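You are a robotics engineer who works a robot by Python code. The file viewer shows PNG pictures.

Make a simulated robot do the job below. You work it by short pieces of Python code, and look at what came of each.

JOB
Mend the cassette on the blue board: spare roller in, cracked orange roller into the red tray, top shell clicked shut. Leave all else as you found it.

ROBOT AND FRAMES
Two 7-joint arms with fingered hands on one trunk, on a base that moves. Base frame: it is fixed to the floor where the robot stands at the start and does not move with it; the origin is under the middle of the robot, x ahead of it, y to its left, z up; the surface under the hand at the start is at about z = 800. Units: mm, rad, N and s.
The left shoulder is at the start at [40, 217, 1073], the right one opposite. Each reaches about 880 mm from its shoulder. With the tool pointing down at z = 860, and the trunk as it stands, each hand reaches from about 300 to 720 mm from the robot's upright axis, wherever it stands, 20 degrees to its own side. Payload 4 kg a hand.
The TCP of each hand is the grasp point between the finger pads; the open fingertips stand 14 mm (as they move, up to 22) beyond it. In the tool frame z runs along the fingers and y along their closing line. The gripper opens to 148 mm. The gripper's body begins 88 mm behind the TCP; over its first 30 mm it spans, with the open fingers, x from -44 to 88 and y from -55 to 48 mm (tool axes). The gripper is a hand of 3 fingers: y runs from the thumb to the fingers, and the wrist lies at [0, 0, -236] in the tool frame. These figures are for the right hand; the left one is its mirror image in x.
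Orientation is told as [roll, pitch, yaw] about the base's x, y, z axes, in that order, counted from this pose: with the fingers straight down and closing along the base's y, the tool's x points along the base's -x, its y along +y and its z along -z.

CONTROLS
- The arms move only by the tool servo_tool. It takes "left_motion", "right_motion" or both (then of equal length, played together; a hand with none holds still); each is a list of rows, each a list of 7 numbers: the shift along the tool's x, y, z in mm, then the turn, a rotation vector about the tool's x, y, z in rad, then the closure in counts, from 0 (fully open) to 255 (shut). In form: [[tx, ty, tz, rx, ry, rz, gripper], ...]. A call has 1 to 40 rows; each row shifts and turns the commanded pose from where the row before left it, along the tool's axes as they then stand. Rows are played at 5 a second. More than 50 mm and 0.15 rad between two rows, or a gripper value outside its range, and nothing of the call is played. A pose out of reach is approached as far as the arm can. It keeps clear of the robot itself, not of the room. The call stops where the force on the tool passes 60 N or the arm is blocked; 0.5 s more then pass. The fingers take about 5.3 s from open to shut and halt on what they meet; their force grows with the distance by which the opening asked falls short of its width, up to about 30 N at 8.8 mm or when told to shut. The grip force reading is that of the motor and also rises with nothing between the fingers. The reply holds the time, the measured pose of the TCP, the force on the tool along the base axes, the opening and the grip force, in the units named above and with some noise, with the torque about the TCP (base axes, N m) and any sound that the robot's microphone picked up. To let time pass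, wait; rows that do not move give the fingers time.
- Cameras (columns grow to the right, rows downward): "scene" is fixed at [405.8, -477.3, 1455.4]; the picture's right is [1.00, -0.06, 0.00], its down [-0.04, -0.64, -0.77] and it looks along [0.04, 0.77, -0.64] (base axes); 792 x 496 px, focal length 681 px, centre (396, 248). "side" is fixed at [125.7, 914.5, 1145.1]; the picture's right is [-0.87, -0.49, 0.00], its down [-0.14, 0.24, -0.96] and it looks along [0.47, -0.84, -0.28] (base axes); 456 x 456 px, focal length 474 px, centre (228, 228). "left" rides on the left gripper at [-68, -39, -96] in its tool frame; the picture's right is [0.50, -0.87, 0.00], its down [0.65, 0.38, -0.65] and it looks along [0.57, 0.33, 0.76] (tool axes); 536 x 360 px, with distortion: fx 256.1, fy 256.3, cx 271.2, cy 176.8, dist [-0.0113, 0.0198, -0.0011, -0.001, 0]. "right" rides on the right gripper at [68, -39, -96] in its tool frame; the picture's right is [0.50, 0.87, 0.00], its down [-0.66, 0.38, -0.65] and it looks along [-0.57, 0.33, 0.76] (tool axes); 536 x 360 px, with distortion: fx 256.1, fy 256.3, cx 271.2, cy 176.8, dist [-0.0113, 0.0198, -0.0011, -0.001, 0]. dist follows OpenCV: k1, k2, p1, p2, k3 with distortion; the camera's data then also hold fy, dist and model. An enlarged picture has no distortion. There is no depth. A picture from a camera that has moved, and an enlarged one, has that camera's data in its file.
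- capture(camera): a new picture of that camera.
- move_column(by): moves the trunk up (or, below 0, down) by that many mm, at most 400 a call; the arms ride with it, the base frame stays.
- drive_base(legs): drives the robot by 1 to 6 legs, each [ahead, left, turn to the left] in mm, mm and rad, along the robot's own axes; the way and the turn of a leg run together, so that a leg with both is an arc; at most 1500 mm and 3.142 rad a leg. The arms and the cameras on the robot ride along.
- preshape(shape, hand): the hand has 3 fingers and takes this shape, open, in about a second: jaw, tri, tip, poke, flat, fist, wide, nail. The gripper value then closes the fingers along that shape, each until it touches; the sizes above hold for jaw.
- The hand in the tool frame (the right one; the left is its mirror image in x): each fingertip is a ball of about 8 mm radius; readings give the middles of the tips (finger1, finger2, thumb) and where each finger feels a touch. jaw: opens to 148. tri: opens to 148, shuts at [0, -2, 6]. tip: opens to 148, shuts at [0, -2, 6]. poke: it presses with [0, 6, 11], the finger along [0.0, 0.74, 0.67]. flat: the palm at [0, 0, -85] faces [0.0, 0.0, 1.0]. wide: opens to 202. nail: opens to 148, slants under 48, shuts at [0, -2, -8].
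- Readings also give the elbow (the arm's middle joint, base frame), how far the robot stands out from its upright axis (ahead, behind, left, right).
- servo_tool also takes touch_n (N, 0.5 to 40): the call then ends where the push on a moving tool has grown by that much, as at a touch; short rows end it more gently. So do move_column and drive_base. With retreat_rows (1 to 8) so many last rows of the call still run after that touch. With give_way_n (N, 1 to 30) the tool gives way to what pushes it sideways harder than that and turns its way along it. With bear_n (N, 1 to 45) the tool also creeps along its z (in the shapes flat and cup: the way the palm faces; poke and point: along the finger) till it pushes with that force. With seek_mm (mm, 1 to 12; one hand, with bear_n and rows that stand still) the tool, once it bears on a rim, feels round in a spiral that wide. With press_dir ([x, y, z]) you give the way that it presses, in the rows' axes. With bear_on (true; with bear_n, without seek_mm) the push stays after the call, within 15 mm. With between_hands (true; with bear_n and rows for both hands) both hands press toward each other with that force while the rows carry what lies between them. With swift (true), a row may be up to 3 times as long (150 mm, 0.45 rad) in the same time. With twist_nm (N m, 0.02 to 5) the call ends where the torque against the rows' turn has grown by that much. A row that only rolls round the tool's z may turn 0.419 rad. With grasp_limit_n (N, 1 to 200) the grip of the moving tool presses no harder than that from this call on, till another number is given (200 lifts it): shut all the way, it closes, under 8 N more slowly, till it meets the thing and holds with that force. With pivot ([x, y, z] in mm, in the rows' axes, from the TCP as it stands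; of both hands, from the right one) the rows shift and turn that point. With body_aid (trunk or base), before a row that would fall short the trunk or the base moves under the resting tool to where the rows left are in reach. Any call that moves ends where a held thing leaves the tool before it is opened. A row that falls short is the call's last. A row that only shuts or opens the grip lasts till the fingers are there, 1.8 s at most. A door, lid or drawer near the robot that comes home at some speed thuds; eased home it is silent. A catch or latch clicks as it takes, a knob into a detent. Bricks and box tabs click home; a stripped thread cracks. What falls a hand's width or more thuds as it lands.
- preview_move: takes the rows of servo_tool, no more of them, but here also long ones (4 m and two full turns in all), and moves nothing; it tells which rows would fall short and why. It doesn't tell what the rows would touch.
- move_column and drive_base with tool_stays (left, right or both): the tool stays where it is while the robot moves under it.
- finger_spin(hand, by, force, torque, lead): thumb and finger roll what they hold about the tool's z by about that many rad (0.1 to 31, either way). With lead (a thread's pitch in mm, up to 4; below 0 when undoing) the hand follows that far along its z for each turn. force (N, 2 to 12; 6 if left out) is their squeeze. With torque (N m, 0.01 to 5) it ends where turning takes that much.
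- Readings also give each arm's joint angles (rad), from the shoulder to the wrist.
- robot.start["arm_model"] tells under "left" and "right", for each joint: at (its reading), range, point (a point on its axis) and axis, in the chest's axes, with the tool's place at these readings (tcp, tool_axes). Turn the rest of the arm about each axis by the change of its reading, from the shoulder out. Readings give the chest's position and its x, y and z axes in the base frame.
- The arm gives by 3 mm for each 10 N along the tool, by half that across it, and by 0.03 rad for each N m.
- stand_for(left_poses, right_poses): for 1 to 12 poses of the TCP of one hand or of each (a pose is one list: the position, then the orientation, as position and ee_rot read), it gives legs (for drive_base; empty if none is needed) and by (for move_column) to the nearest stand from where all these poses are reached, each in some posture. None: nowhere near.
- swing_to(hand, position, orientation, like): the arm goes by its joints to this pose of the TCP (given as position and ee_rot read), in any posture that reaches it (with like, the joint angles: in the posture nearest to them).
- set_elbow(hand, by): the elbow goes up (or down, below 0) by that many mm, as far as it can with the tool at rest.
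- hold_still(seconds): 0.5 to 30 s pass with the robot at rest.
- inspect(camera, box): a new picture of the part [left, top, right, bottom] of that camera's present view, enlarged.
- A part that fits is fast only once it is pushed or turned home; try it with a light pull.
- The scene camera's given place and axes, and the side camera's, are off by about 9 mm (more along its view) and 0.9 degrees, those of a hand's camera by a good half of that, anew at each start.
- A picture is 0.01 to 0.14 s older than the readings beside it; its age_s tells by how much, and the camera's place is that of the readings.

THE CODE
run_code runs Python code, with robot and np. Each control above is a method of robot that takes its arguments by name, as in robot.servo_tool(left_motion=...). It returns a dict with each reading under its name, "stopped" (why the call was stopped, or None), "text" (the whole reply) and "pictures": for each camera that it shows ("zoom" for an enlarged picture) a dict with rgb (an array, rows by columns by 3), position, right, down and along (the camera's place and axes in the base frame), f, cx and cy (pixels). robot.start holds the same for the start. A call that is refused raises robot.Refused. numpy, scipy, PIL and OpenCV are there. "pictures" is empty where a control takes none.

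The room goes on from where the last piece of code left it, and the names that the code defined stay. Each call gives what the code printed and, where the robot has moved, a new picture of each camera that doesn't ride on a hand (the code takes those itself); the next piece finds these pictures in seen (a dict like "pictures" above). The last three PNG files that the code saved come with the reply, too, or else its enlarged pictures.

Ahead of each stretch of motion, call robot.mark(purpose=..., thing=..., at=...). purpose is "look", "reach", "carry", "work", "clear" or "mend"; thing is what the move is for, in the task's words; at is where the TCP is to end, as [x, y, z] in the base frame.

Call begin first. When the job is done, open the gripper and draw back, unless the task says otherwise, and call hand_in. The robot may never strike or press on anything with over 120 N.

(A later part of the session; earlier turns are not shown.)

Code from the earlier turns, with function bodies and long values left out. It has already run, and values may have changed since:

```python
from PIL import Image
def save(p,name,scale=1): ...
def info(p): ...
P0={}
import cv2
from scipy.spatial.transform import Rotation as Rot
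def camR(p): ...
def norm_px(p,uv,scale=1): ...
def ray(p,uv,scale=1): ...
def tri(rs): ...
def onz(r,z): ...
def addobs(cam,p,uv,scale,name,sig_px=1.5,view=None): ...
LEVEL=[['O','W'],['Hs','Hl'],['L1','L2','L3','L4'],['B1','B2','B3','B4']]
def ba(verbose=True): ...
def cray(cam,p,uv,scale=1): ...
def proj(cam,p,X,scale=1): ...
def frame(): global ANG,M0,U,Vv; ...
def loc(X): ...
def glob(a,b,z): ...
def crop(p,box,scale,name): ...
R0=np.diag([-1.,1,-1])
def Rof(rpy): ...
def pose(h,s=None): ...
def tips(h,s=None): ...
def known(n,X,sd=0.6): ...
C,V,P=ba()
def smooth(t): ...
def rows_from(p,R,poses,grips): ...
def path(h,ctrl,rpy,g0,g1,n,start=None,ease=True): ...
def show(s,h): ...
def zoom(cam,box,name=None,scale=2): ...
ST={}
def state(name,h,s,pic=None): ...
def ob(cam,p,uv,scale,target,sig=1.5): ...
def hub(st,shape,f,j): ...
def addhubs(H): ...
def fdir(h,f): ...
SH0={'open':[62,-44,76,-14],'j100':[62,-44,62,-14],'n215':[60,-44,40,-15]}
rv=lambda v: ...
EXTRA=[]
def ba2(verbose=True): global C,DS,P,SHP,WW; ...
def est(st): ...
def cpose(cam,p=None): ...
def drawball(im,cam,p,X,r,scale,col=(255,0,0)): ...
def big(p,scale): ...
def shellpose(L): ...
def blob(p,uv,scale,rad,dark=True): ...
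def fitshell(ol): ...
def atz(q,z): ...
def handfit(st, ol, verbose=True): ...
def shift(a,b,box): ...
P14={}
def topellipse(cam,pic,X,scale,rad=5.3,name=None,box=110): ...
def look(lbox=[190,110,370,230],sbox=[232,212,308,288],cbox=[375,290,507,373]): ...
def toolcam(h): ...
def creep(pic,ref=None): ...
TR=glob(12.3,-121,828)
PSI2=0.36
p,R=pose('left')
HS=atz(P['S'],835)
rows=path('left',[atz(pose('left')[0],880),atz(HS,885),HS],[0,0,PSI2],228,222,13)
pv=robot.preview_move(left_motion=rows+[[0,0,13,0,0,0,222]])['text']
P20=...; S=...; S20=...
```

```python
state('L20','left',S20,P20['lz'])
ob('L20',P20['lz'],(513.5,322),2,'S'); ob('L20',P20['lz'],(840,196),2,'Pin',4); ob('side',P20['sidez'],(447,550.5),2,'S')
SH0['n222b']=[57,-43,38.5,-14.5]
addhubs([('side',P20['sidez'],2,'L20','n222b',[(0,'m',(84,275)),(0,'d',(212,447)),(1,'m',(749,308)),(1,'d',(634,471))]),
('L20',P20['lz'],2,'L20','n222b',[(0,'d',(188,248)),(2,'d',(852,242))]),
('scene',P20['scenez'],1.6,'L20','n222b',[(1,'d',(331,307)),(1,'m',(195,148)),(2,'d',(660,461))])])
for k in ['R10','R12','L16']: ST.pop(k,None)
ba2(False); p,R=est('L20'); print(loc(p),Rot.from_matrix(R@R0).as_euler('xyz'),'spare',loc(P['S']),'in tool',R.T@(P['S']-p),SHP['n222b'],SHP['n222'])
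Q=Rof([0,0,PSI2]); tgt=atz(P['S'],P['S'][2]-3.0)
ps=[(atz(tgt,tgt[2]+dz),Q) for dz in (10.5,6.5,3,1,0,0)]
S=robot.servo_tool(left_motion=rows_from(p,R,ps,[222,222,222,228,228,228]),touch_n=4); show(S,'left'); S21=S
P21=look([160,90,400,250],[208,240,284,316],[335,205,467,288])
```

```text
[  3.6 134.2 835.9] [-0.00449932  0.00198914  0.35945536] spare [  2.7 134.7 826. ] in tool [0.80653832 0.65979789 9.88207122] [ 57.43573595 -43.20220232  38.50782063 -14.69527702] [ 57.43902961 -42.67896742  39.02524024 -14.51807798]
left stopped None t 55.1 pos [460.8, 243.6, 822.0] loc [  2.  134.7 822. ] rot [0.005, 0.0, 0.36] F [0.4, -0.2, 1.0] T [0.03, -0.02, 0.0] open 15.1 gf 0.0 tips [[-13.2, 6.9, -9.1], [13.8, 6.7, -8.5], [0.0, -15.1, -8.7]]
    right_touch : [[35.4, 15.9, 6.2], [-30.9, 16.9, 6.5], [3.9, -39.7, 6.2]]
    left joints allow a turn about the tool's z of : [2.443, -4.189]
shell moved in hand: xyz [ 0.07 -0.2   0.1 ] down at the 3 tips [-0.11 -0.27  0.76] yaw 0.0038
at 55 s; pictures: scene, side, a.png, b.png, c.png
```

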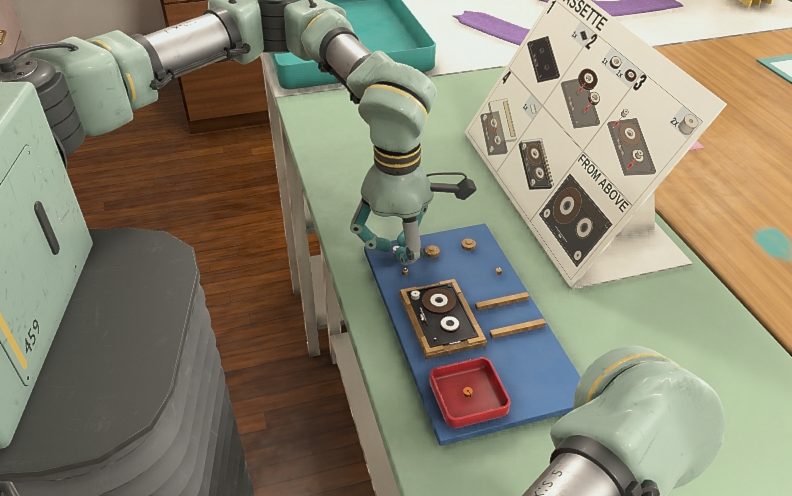

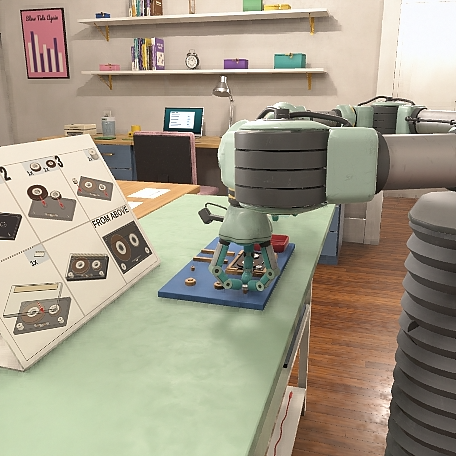

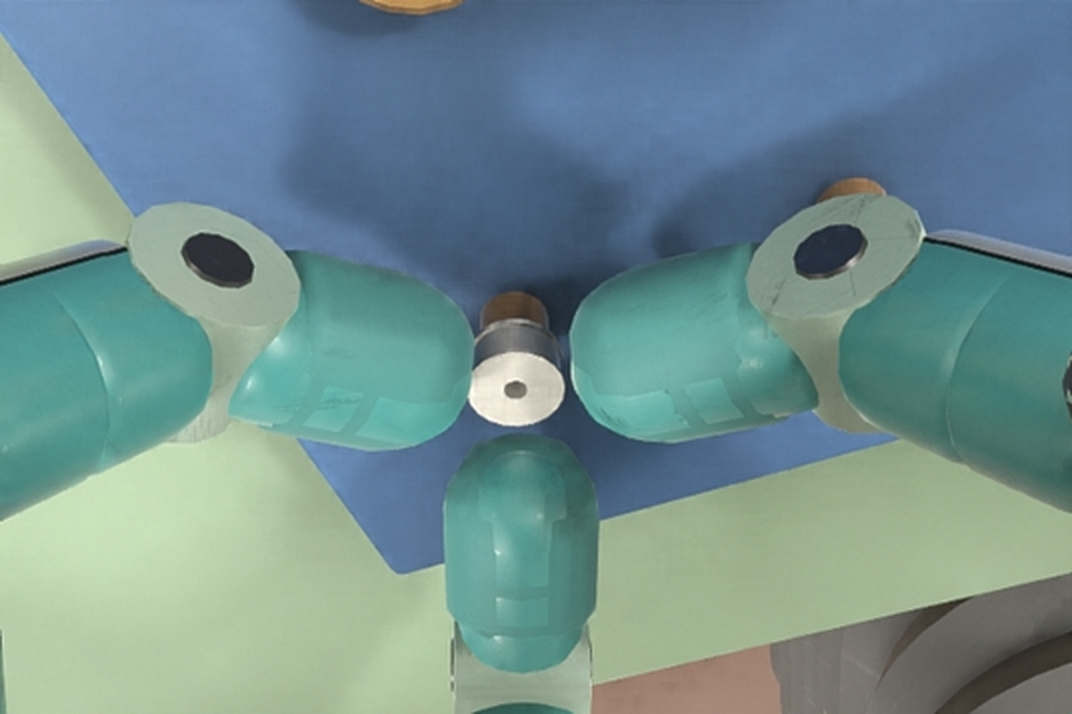

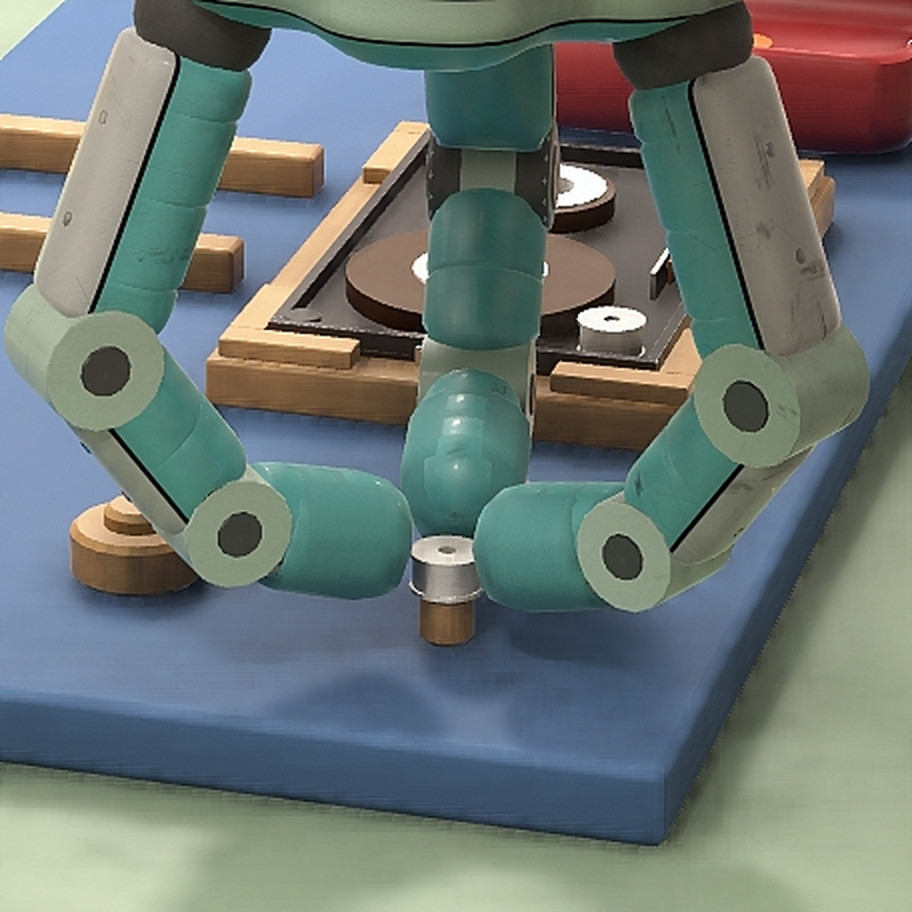

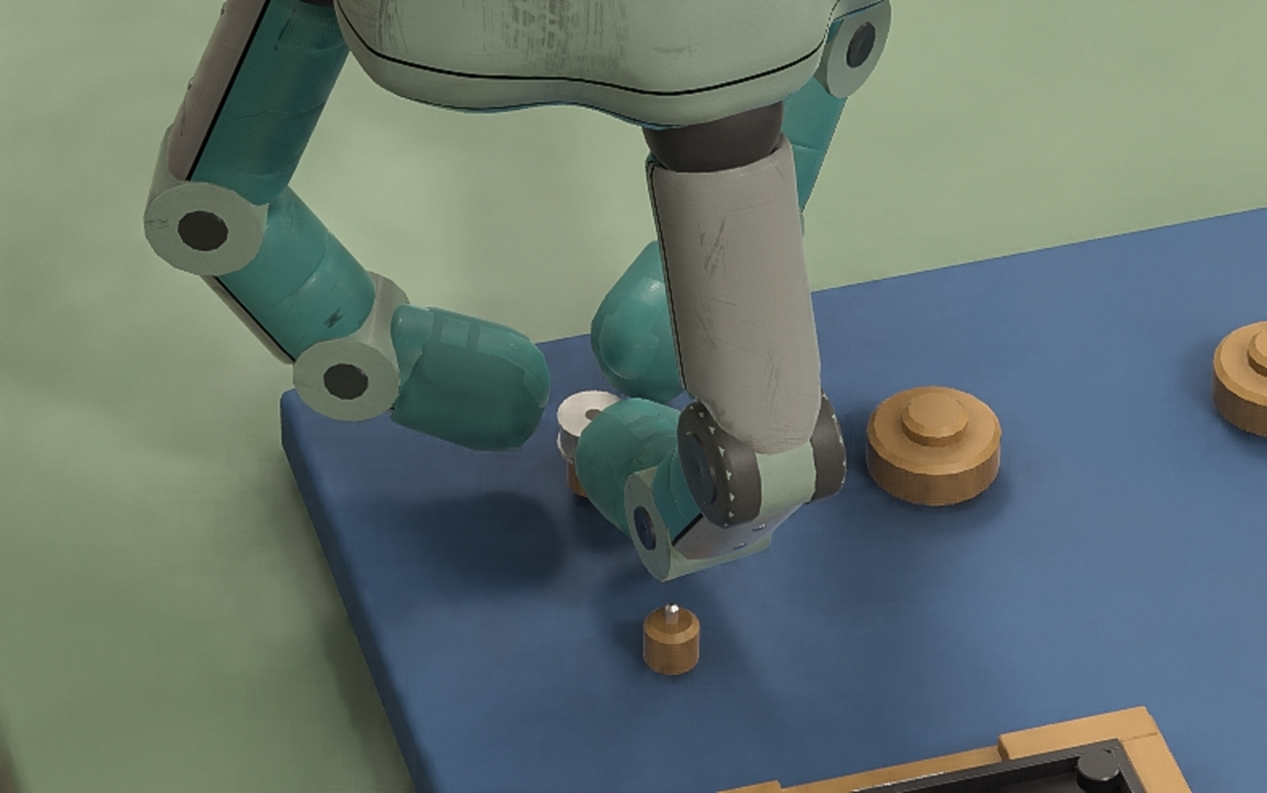

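```python
S=robot.servo_tool(left_motion=[[0,0,0,0,0,0,255]]*3,grasp_limit_n=4); show(S,'left'); S22=S
P22={'lz':zoom('left',[220,110,340,190]),'sidez':zoom('side',[208,240,284,316],'d.png')}
if all(t is not None for t in S.get('left_touch',[None])) and S['left_opening']>2.5:
    robot.mark(purpose='carry',thing='spare roller',at=atz(P['O2'],825).tolist())
    S=robot.servo_tool(left_motion=[[0,0,-dz,0,0,0,255] for dz in (1.5,3,4,2,0)]); show(S,'left'); S23=S
    P23=look([220,110,340,190],[208,240,284,316],[335,205,467,288])
```

```text
left stopped None t 56.5 pos [459.7, 242.8, 822.5] loc [  0.8 134.2 822.5] rot [0.005, 0.0, 0.359] F [-0.1, 0.4, 0.7] T [-0.02, -0.02, 0.0] open 4.6 gf 4.4 tips [[-9.0, 5.1, -7.9], [9.3, 5.3, -7.8], [-0.3, -9.7, -8.8]]
    left_mean force : [-0.27, -0.03, 1.08]
    left_touch : [[-3.8, 3.7, -1.8], [4.0, 2.7, -1.8], [0.0, -4.2, -2.1]]
    right_mean force : [0.02, 0.2, -0.11]
    right_touch : [[34.8, 16.4, 5.9], [-30.3, 17.1, 6.5], [2.9, -38.8, 6.0]]
    left joints allow a turn about the tool's z of : [2.443, -4.189]
left stopped None t 57.7 pos [460.9, 244.0, 834.5] loc [  2.2 135.1 834.5] rot [0.005, 0.0, 0.359] F [0.7, 0.4, -0.2] T [-0.04, 0.0, -0.02] open 4.6 gf 4.2 tips [[-9.1, 4.8, -8.7], [9.3, 5.3, -7.8], [-0.3, -9.7, -8.8]]
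    left_touch : [[-4.4, 3.8, -2.0], [4.0, 3.0, -0.7], [-0.8, -4.5, -2.1]]
    right_touch : [[35.0, 16.0, 6.5], [-31.2, 16.9, 5.7], [2.8, -39.5, 6.0]]
    left joints allow a turn about the tool's z of : [2.443, -4.189]
shell moved in hand: xyz [ 0.08 -0.2   0.1 ] down at the 3 tips [-0.12 -0.28  0.77] yaw 0.0036
at 58 s; pictures: scene, side, a.png, b.png, c.png
```

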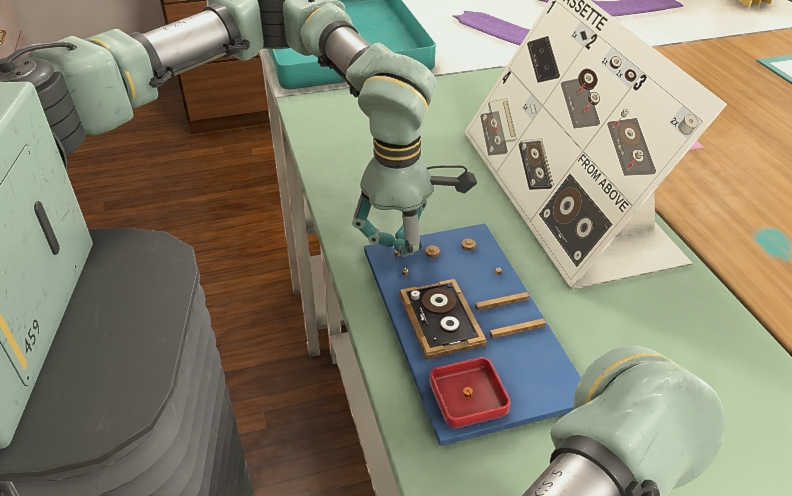

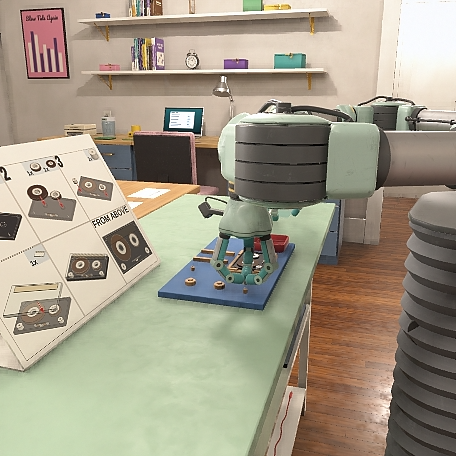

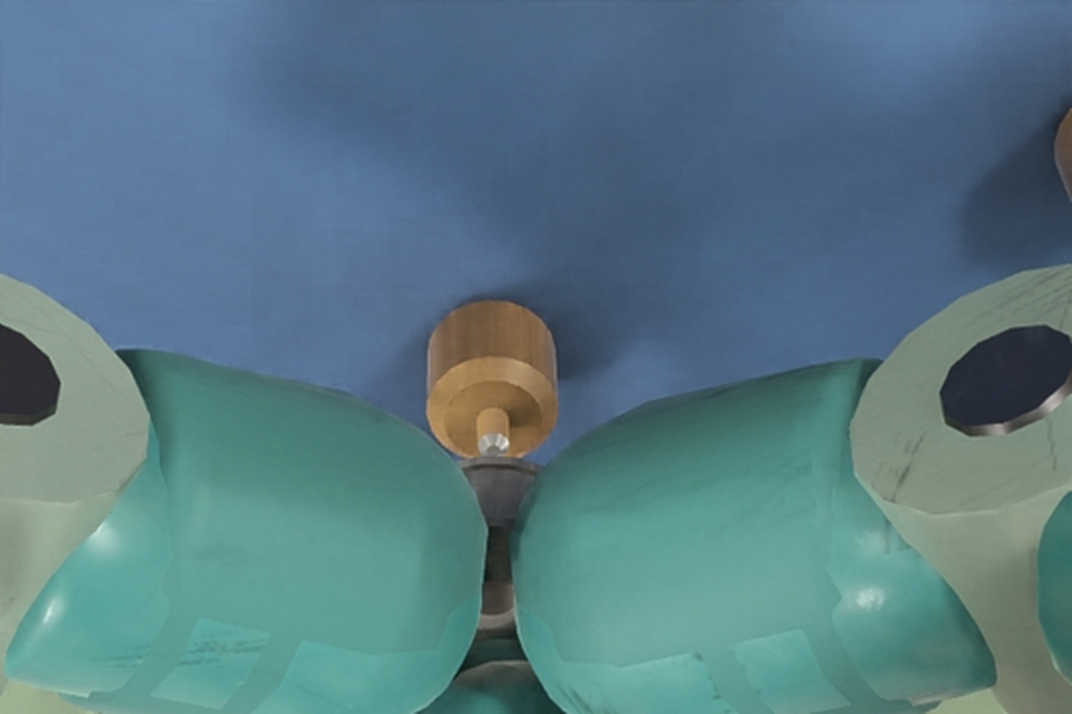

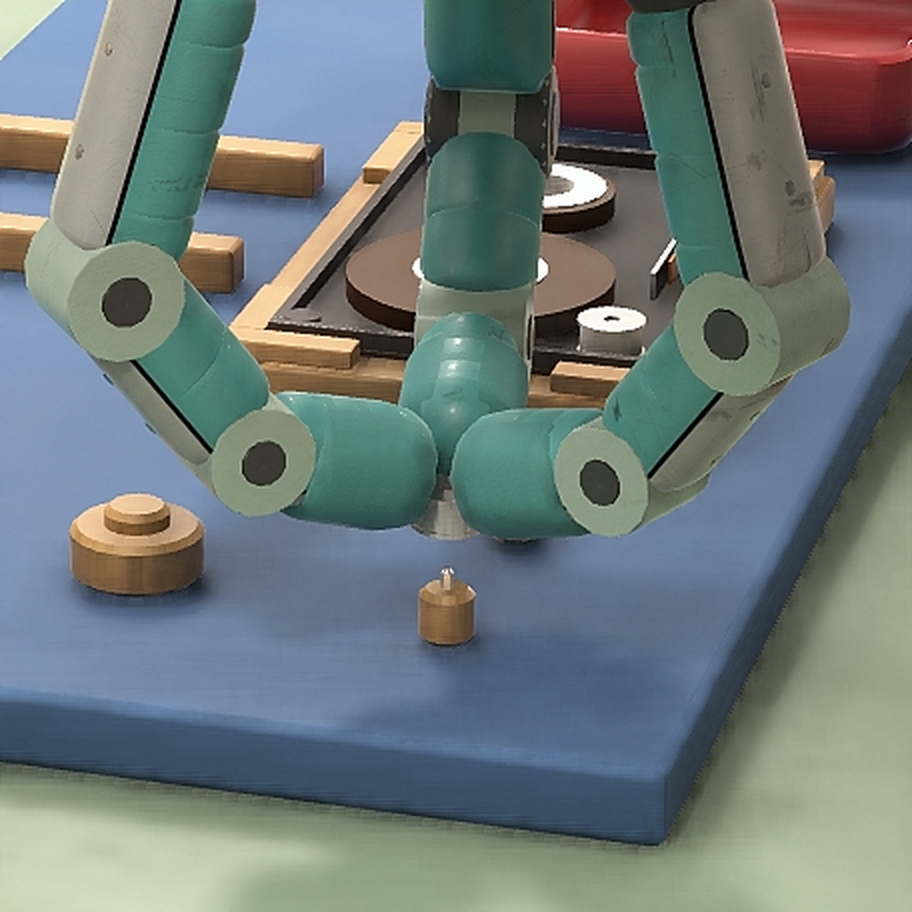

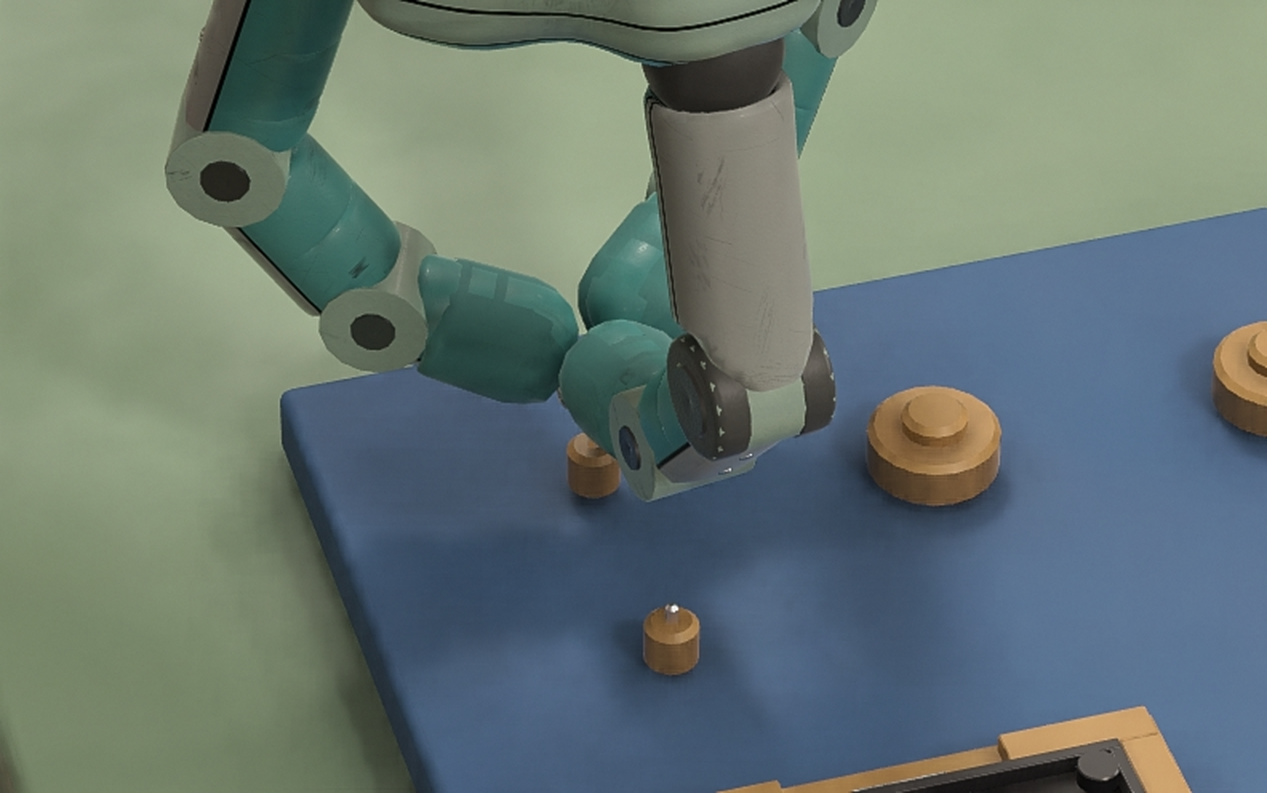

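```python
HP=atz(P['O2'],837.3)
p,R=pose('left'); p=atz((p+P['S'])/2,833.6)
rows=path('left',[atz(p+0.15*(HP-p),850),atz(p+0.9*(HP-p),852),HP],[0,0,PSI2],255,255,10,start=(p,R))+[[0,0,0,0,0,0,255]]
S=robot.servo_tool(left_motion=rows); show(S,'left'); S24=S
P24=look([220,110,340,190],[232,212,308,288],[375,290,507,373]); P24['lz2']=zoom('left',[110,60,410,260],'d.png')
```

```text
left stopped None t 60.5 pos [497.7, 74.1, 837.6] loc [  1.2 -38.7 837.6] rot [-0.004, -0.002, 0.36] F [0.5, 0.8, -0.6] T [0.0, 0.05, -0.01] open 5.5 gf 4.4 tips [[-9.1, 4.8, -8.7], [10.0, 4.6, -9.2], [-0.3, -9.7, -8.8]]
    left_touch : [[-4.2, 2.9, -2.1], [4.7, 2.8, -1.6], [-0.1, -4.7, -2.0]]
    right_touch : [[35.4, 16.4, 6.7], [-31.4, 17.6, 6.0], [2.6, -39.1, 5.9]]
    left joints allow a turn about the tool's z of : [2.618, -4.014]
shell moved in hand: xyz [ 0.08 -0.22  0.01] down at the 3 tips [-0.3  -0.36  0.79] yaw 0.0033
at 61 s; pictures: scene, side, b.png, c.png, d.png
```

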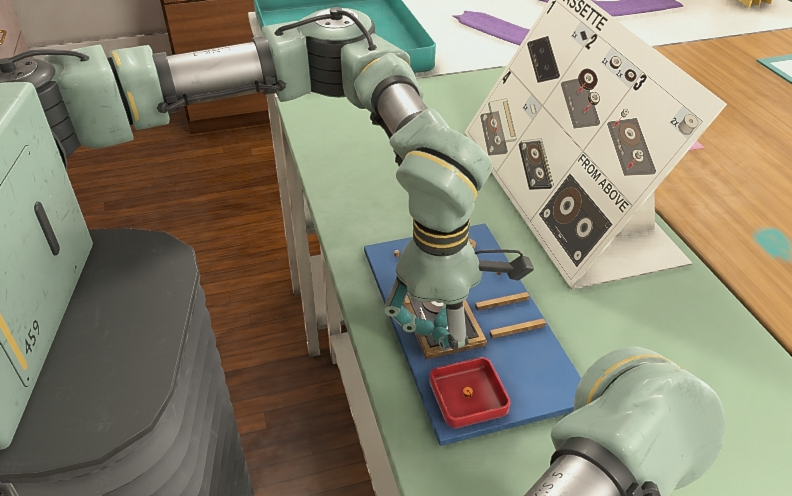

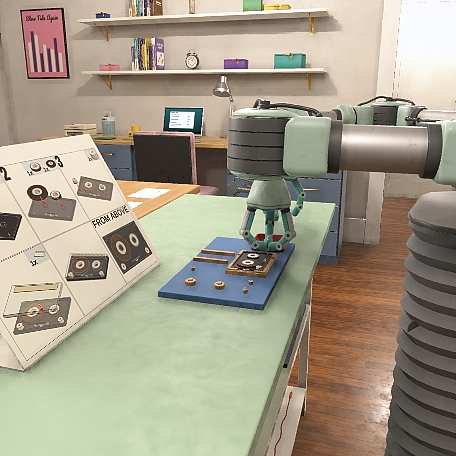

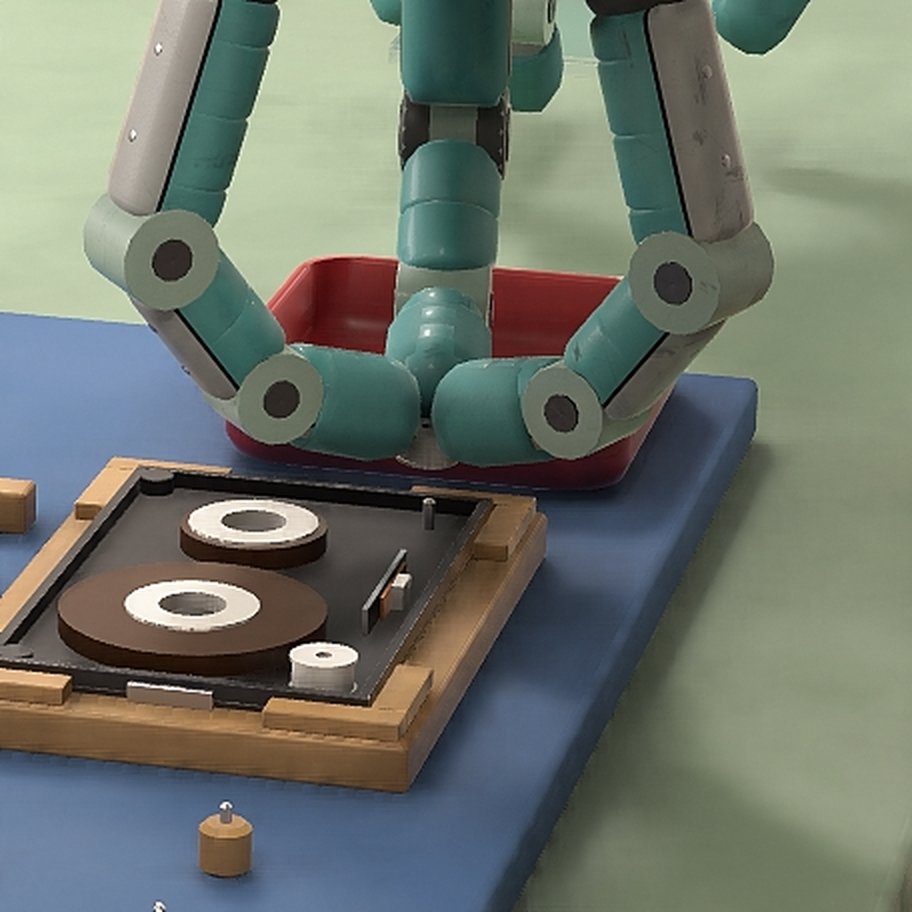

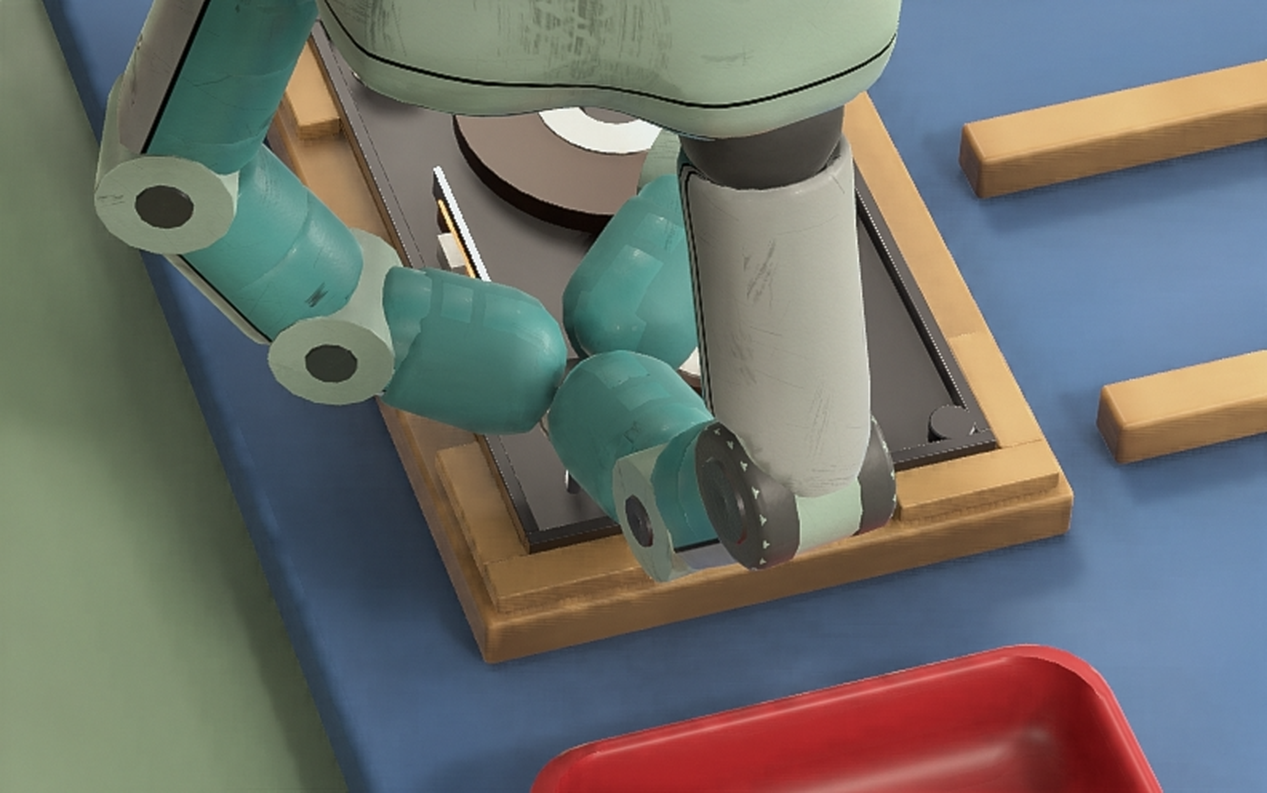

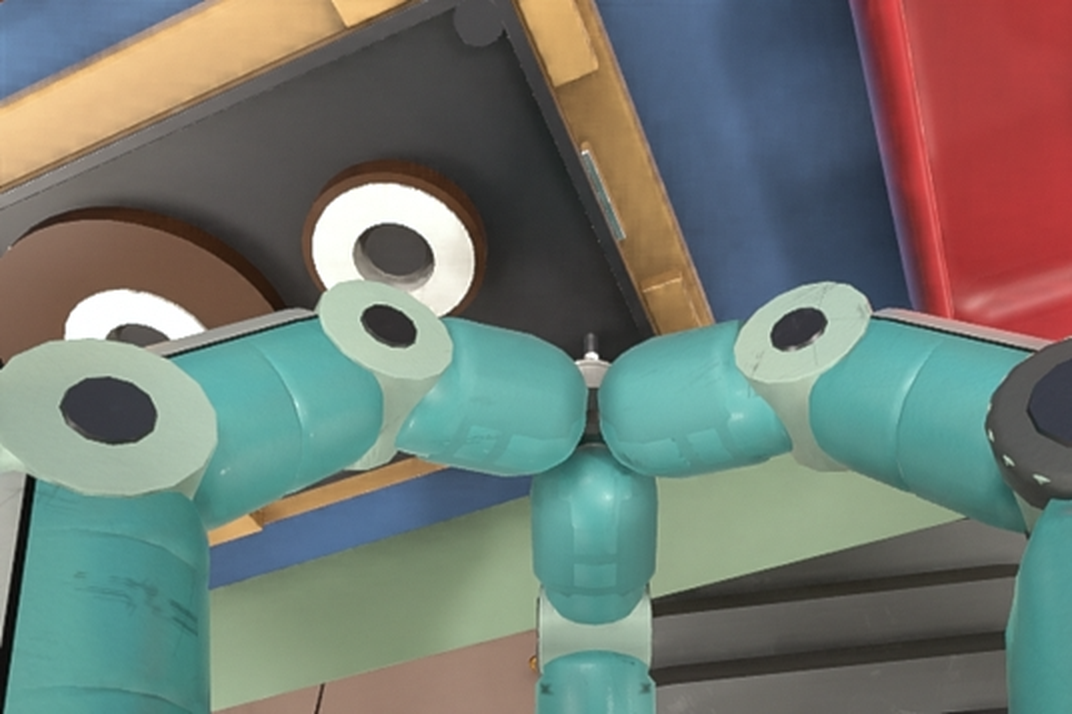

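View /workdir/runs/start0/a.png

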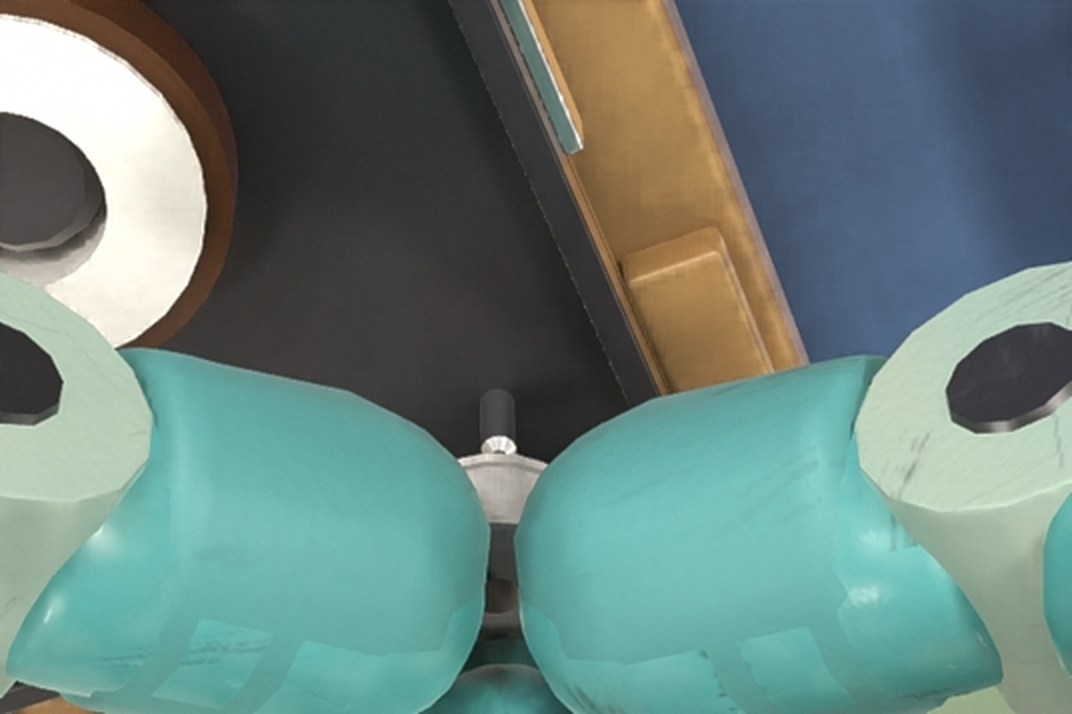

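```python
def overlay(cam,pic,scale,circles,box,name,up=5):
    im=big(pic,scale*up)
    for X,r,col in circles:
        pts=[X+r*np.array([np.cos(t),np.sin(t),0]) for t in np.linspace(0,2*np.pi,48)]
        cv2.polylines(im,[np.round(proj(cam,pic,pts,scale*up)*16).astype(np.int32)],True,col,1,cv2.LINE_AA,4)
    x0,y0,x1,y1=[int(v*up) for v in box]; im=(255*(im[y0:y1,x0:x1]/255.)**0.7).astype(np.uint8); Image.fromarray(im).save(name)
state('L24','left',S24,P24['lz']); state('L23','left',S23,P23['lz'])
for k in ['c24','c23']: SH0[k]=[52,-41,31,-14.5]
P['PinS']=atz(P['S'],823)
ob('L24',P24['lz'],(498,450),2,'PinC',2); ob('side',P24['sidez'],(429.3,499.5),2,'PinC',1.2); ob('L24',P24['lz2'],(393,254),2,'Hs',2)
ob('L23',P23['lz'],(494,450),2,'PinS',2); ob('side',P23['sidez'],(447.5,568),2,'PinS',1.2)
save(P20['pin_scene'],'e.png',1.6); print(proj('scene',P20['pin_scene'],P['PinC'],1.6))
LEVEL.append(['Pin','PinS']); EXTRA.append(lambda C,P: np.r_[(P['PinS']-P['S'])[:2]/0.15,(P['PinC']-P['O'])[:2]/0.15])
addhubs([('side',P24['sidez'],2,'L24','c24',[(0,'m',(172,260)),(0,'d',(281,399)),(1,'m',(673,283)),(1,'d',(560,412))]),
('L24',P24['lz2'],2,'L24','c24',[(0,'d',(389,326)),(2,'d',(799,328)),(0,'m',(109,410))]),
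('scene',P24['scenez'],1.6,'L24','c24',[(1,'d',(331,363)),(1,'m',(164,207)),(2,'d',(638,521))]),
('side',P23['sidez'],2,'L23','c23',[(0,'m',(127,302)),(0,'d',(264,463)),(1,'m',(726,334)),(1,'d',(599,483))]),
('scene',P23['scenez'],1.6,'L23','c23',[(1,'d',(372,331)),(1,'m',(225,181)),(2,'d',(629,447))]),
('L23',P23['lz'],2,'L23','c23',[(2,'d',(1012,380))])])
ba2(False)
for st,pin,pic,uv in [('L23','PinS',P23,(496,598)),('L24','PinC',P24,(498,597))]:
    p,R=est(st); top=onz(cray(st,pic['lz'],uv,2),p[2]-3.0)
    print(st,'tcp-pin',np.round(p-P[pin],2),'roller top-pin',np.round(top-P[pin],2),np.round(P[pin],2),SHP['c'+st[1:]])
cs=[(top,1.15,(255,0,0)),(top,5.3,(255,0,0)),(top-[0,0,6],5.3,(255,255,0)),(atz(P['PinC'],top[2]-6),5.3,(0,255,0))]
overlay('L24',P24['lz'],2,cs,(380,370,620,700),'a.png',3); overlay('side',P24['sidez'],2,cs,(360,400,500,540),'b.png',6)
```

```text
Traceback (most recent call last):
  File "code47", line 13, in <module>
    save(P20['pin_scene'],'e.png',1.6); print(proj('scene',P20['pin_scene'],P['PinC'],1.6))
                                                                            ~^^^^^^^^
KeyError: 'PinC'
at 61 s; pictures: e.png
```

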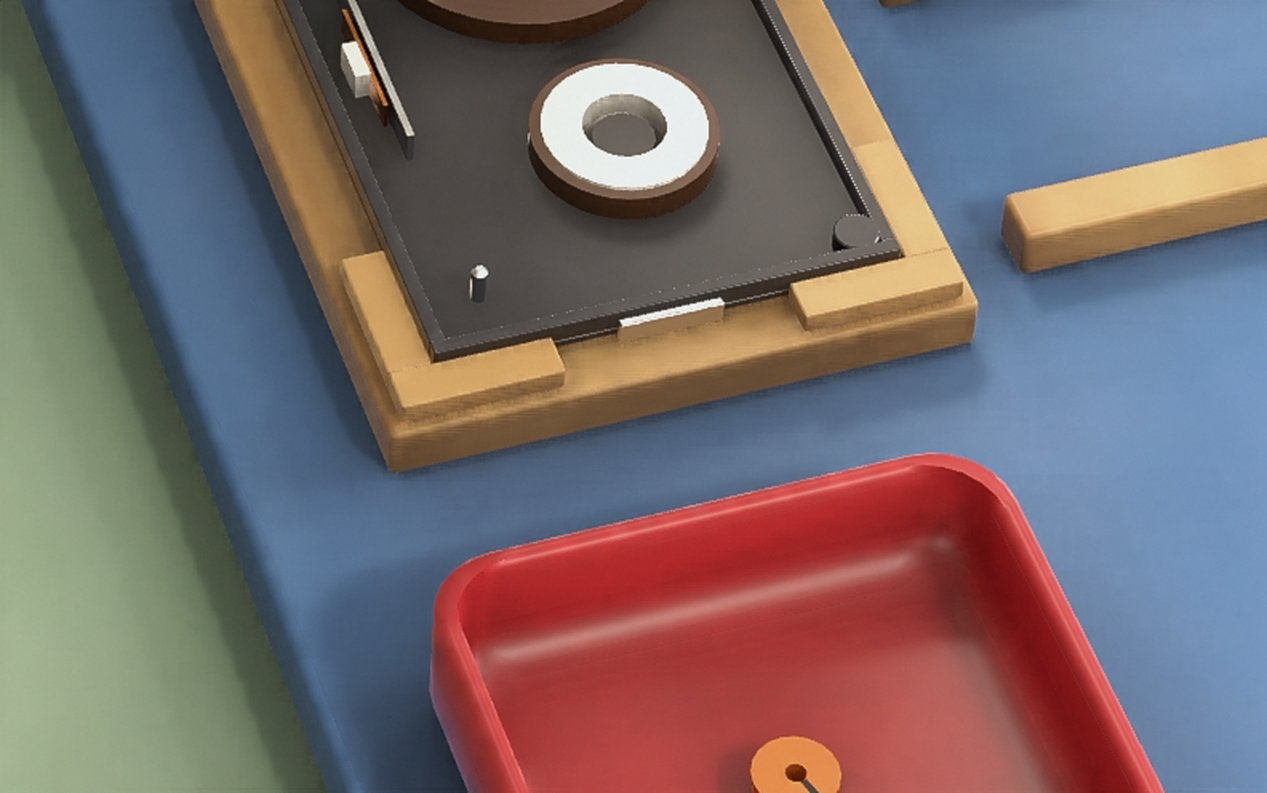

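```python
P['PinC']=atz(P['O'],826.7)
ob('scene',P20['pin_scene'],(480,268.5),1.6,'PinC',1.2)
LEVEL.append(['Pin','PinS']); EXTRA.append(lambda C,P: np.r_[(P['PinS']-P['S'])[:2]/0.15,(P['PinC']-P['O'])[:2]/0.15])
addhubs([('side',P24['sidez'],2,'L24','c24',[(0,'m',(172,260)),(0,'d',(281,399)),(1,'m',(673,283)),(1,'d',(560,412))]),
('L24',P24['lz2'],2,'L24','c24',[(0,'d',(389,326)),(2,'d',(799,328)),(0,'m',(109,410))]),
('scene',P24['scenez'],1.6,'L24','c24',[(1,'d',(331,363)),(1,'m',(164,207)),(2,'d',(638,521))]),
('side',P23['sidez'],2,'L23','c23',[(0,'m',(127,302)),(0,'d',(264,463)),(1,'m',(726,334)),(1,'d',(599,483))]),
('scene',P23['scenez'],1.6,'L23','c23',[(1,'d',(372,331)),(1,'m',(225,181)),(2,'d',(629,447))]),
('L23',P23['lz'],2,'L23','c23',[(2,'d',(1012,380))])])
ba2(False)
for st,pin,pic,uv in [('L23','PinS',P23,(496,598)),('L24','PinC',P24,(498,597))]:
    p,R=est(st); top=onz(cray(st,pic['lz'],uv,2),p[2]+3.0)
    print(st,'tcp-pin',np.round(p-P[pin],2),'roller top-pin',np.round(top-P[pin],2),np.round(P[pin],2),SHP['c'+st[1:]])
cs=[(top,1.15,(255,0,0)),(top,5.3,(255,0,0)),(top-[0,0,6],5.3,(255,255,0)),(atz(P['PinC'],top[2]-6),5.3,(0,255,0))]
overlay('L24',P24['lz'],2,cs,(380,370,620,700),'a.png',3); overlay('side',P24['sidez'],2,cs,(360,400,500,540),'b.png',6)
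```

```text
L23 tcp-pin [-0.26 -0.03  9.67] roller top-pin [-0.57  0.2  12.67] [461.51 243.65 823.23] [ 52.21564338 -41.33271726  31.16929179 -14.49849021]
L24 tcp-pin [ 0.25  0.14 10.41] roller top-pin [-0.01  0.26 13.41] [496.75  72.78 826.99] [ 52.32686161 -40.85268037  31.36836141 -14.07008017]
at 61 s; pictures: a.png, b.png
```

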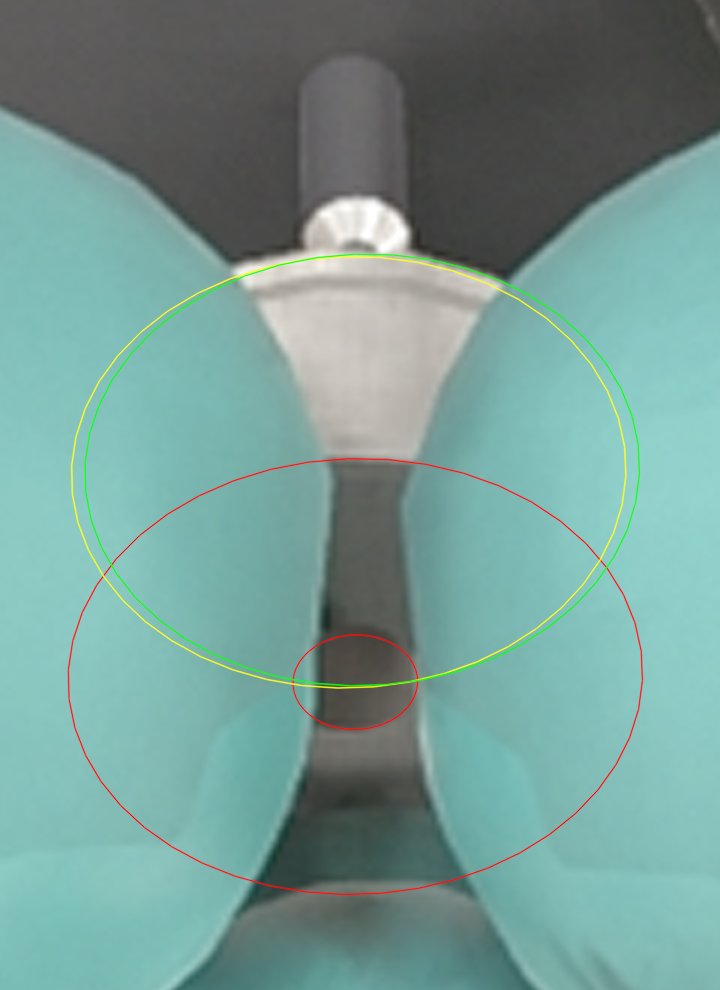

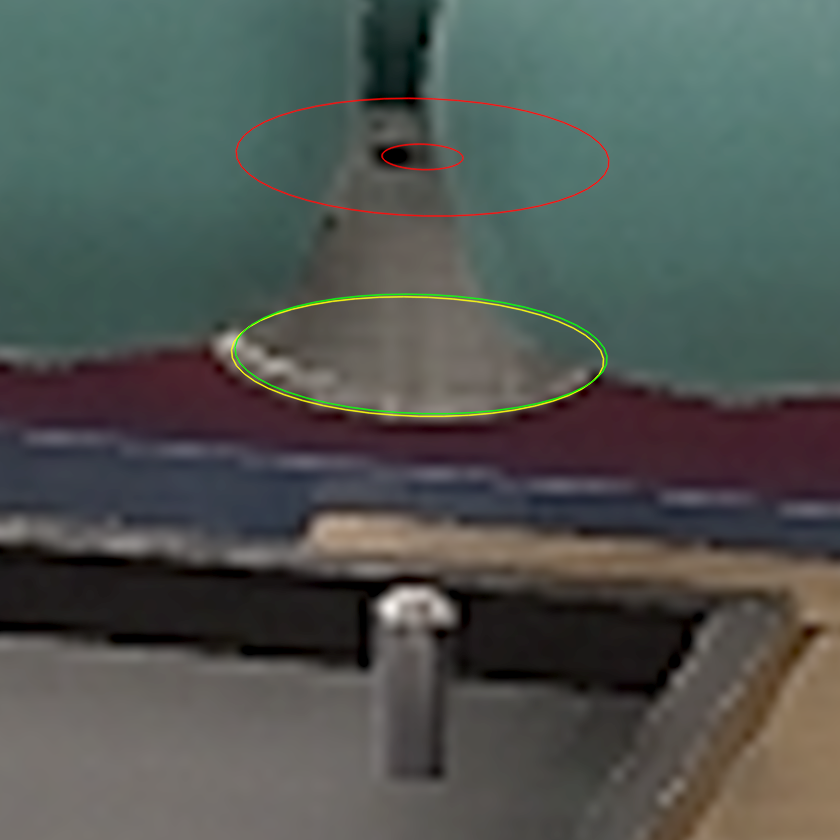

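```python
p,R=est('L24'); tgt=atz(p+[-0.4,-0.25,0],831.0)
ps=[(atz(tgt,z),R) for z in (835.5,833,831.5,831,831)]
S=robot.servo_tool(left_motion=rows_from(p,R,ps,[255]*len(ps))); show(S,'left'); S25=S
P25={'lz':zoom('left',[220,110,340,190]),'sidez':zoom('side',[232,212,308,288]),'scenez':zoom('scene',[375,290,507,373]),'lz2':zoom('left',[110,60,410,260])}
def track(Pa,Pb):
    # motion of the fingertips between two sets of pictures, from the hubs in the fixed cameras
    A=[];b=[];X=atz(P['PinC'],848)
    for cam,key,sc,uv in [('side','sidez',2,(281,399)),('side','sidez',2,(560,412)),('scene','scenez',1.6,(331,363))]:
        J=np.array([proj(cam,Pa[key],X+e,sc)[0]-proj(cam,Pa[key],X,sc)[0] for e in np.eye(3)]).T
        u0=np.array(blob(Pa[key],uv,sc,32)[0]); u1=np.array(blob(Pb[key],u0+J@[0,0,S['left_position'][2]-837.4],sc,32)[0]); A.append(J); b.append(u1-u0)
    A=np.vstack(A);b=np.concatenate(b); d=np.linalg.lstsq(A,b,rcond=None)[0]; print('moved',np.round(d,2),'res',np.round(A@d-b,1)); return d
d=track(P24,P25); top24=P['PinC']+[0.4,0.25,13.4]; top=top24+d; print('roller top - pin',np.round(top-P['PinC'],2))
cs=[(top,1.15,(255,0,0)),(top-[0,0,6],5.3,(255,255,0)),(atz(P['PinC'],top[2]-6),5.3,(0,255,0))]
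overlay('side',P25['sidez'],2,cs,(360,410,500,550),'b.png',6); save(P25['lz'],'a.png',2)
```

```text
left stopped None t 61.6 pos [497.7, 73.2, 831.0] loc [  0.9 -39.7 831. ] rot [-0.004, -0.002, 0.36] F [-0.4, -0.6, -0.1] T [0.02, -0.02, 0.0] open 5.5 gf 3.9 tips [[-9.1, 4.8, -8.7], [10.0, 4.6, -9.2], [-0.3, -9.7, -8.8]]
    left_touch : [[-3.8, 3.2, -2.1], [4.2, 3.7, -1.5], [0.0, -4.2, -1.7]]
    right_touch : [[35.3, 16.0, 6.5], [-30.8, 16.7, 5.7], [2.8, -38.7, 5.9]]
    left joints allow a turn about the tool's z of : [2.618, -3.84]
moved [-0.03  0.66 -6.27] res [-0.6 -0.1 -0.4 -0.4 -0.7  0.4]
roller top - pin [0.37 0.91 7.13]
at 62 s; pictures: scene, side, b.png, a.png
```

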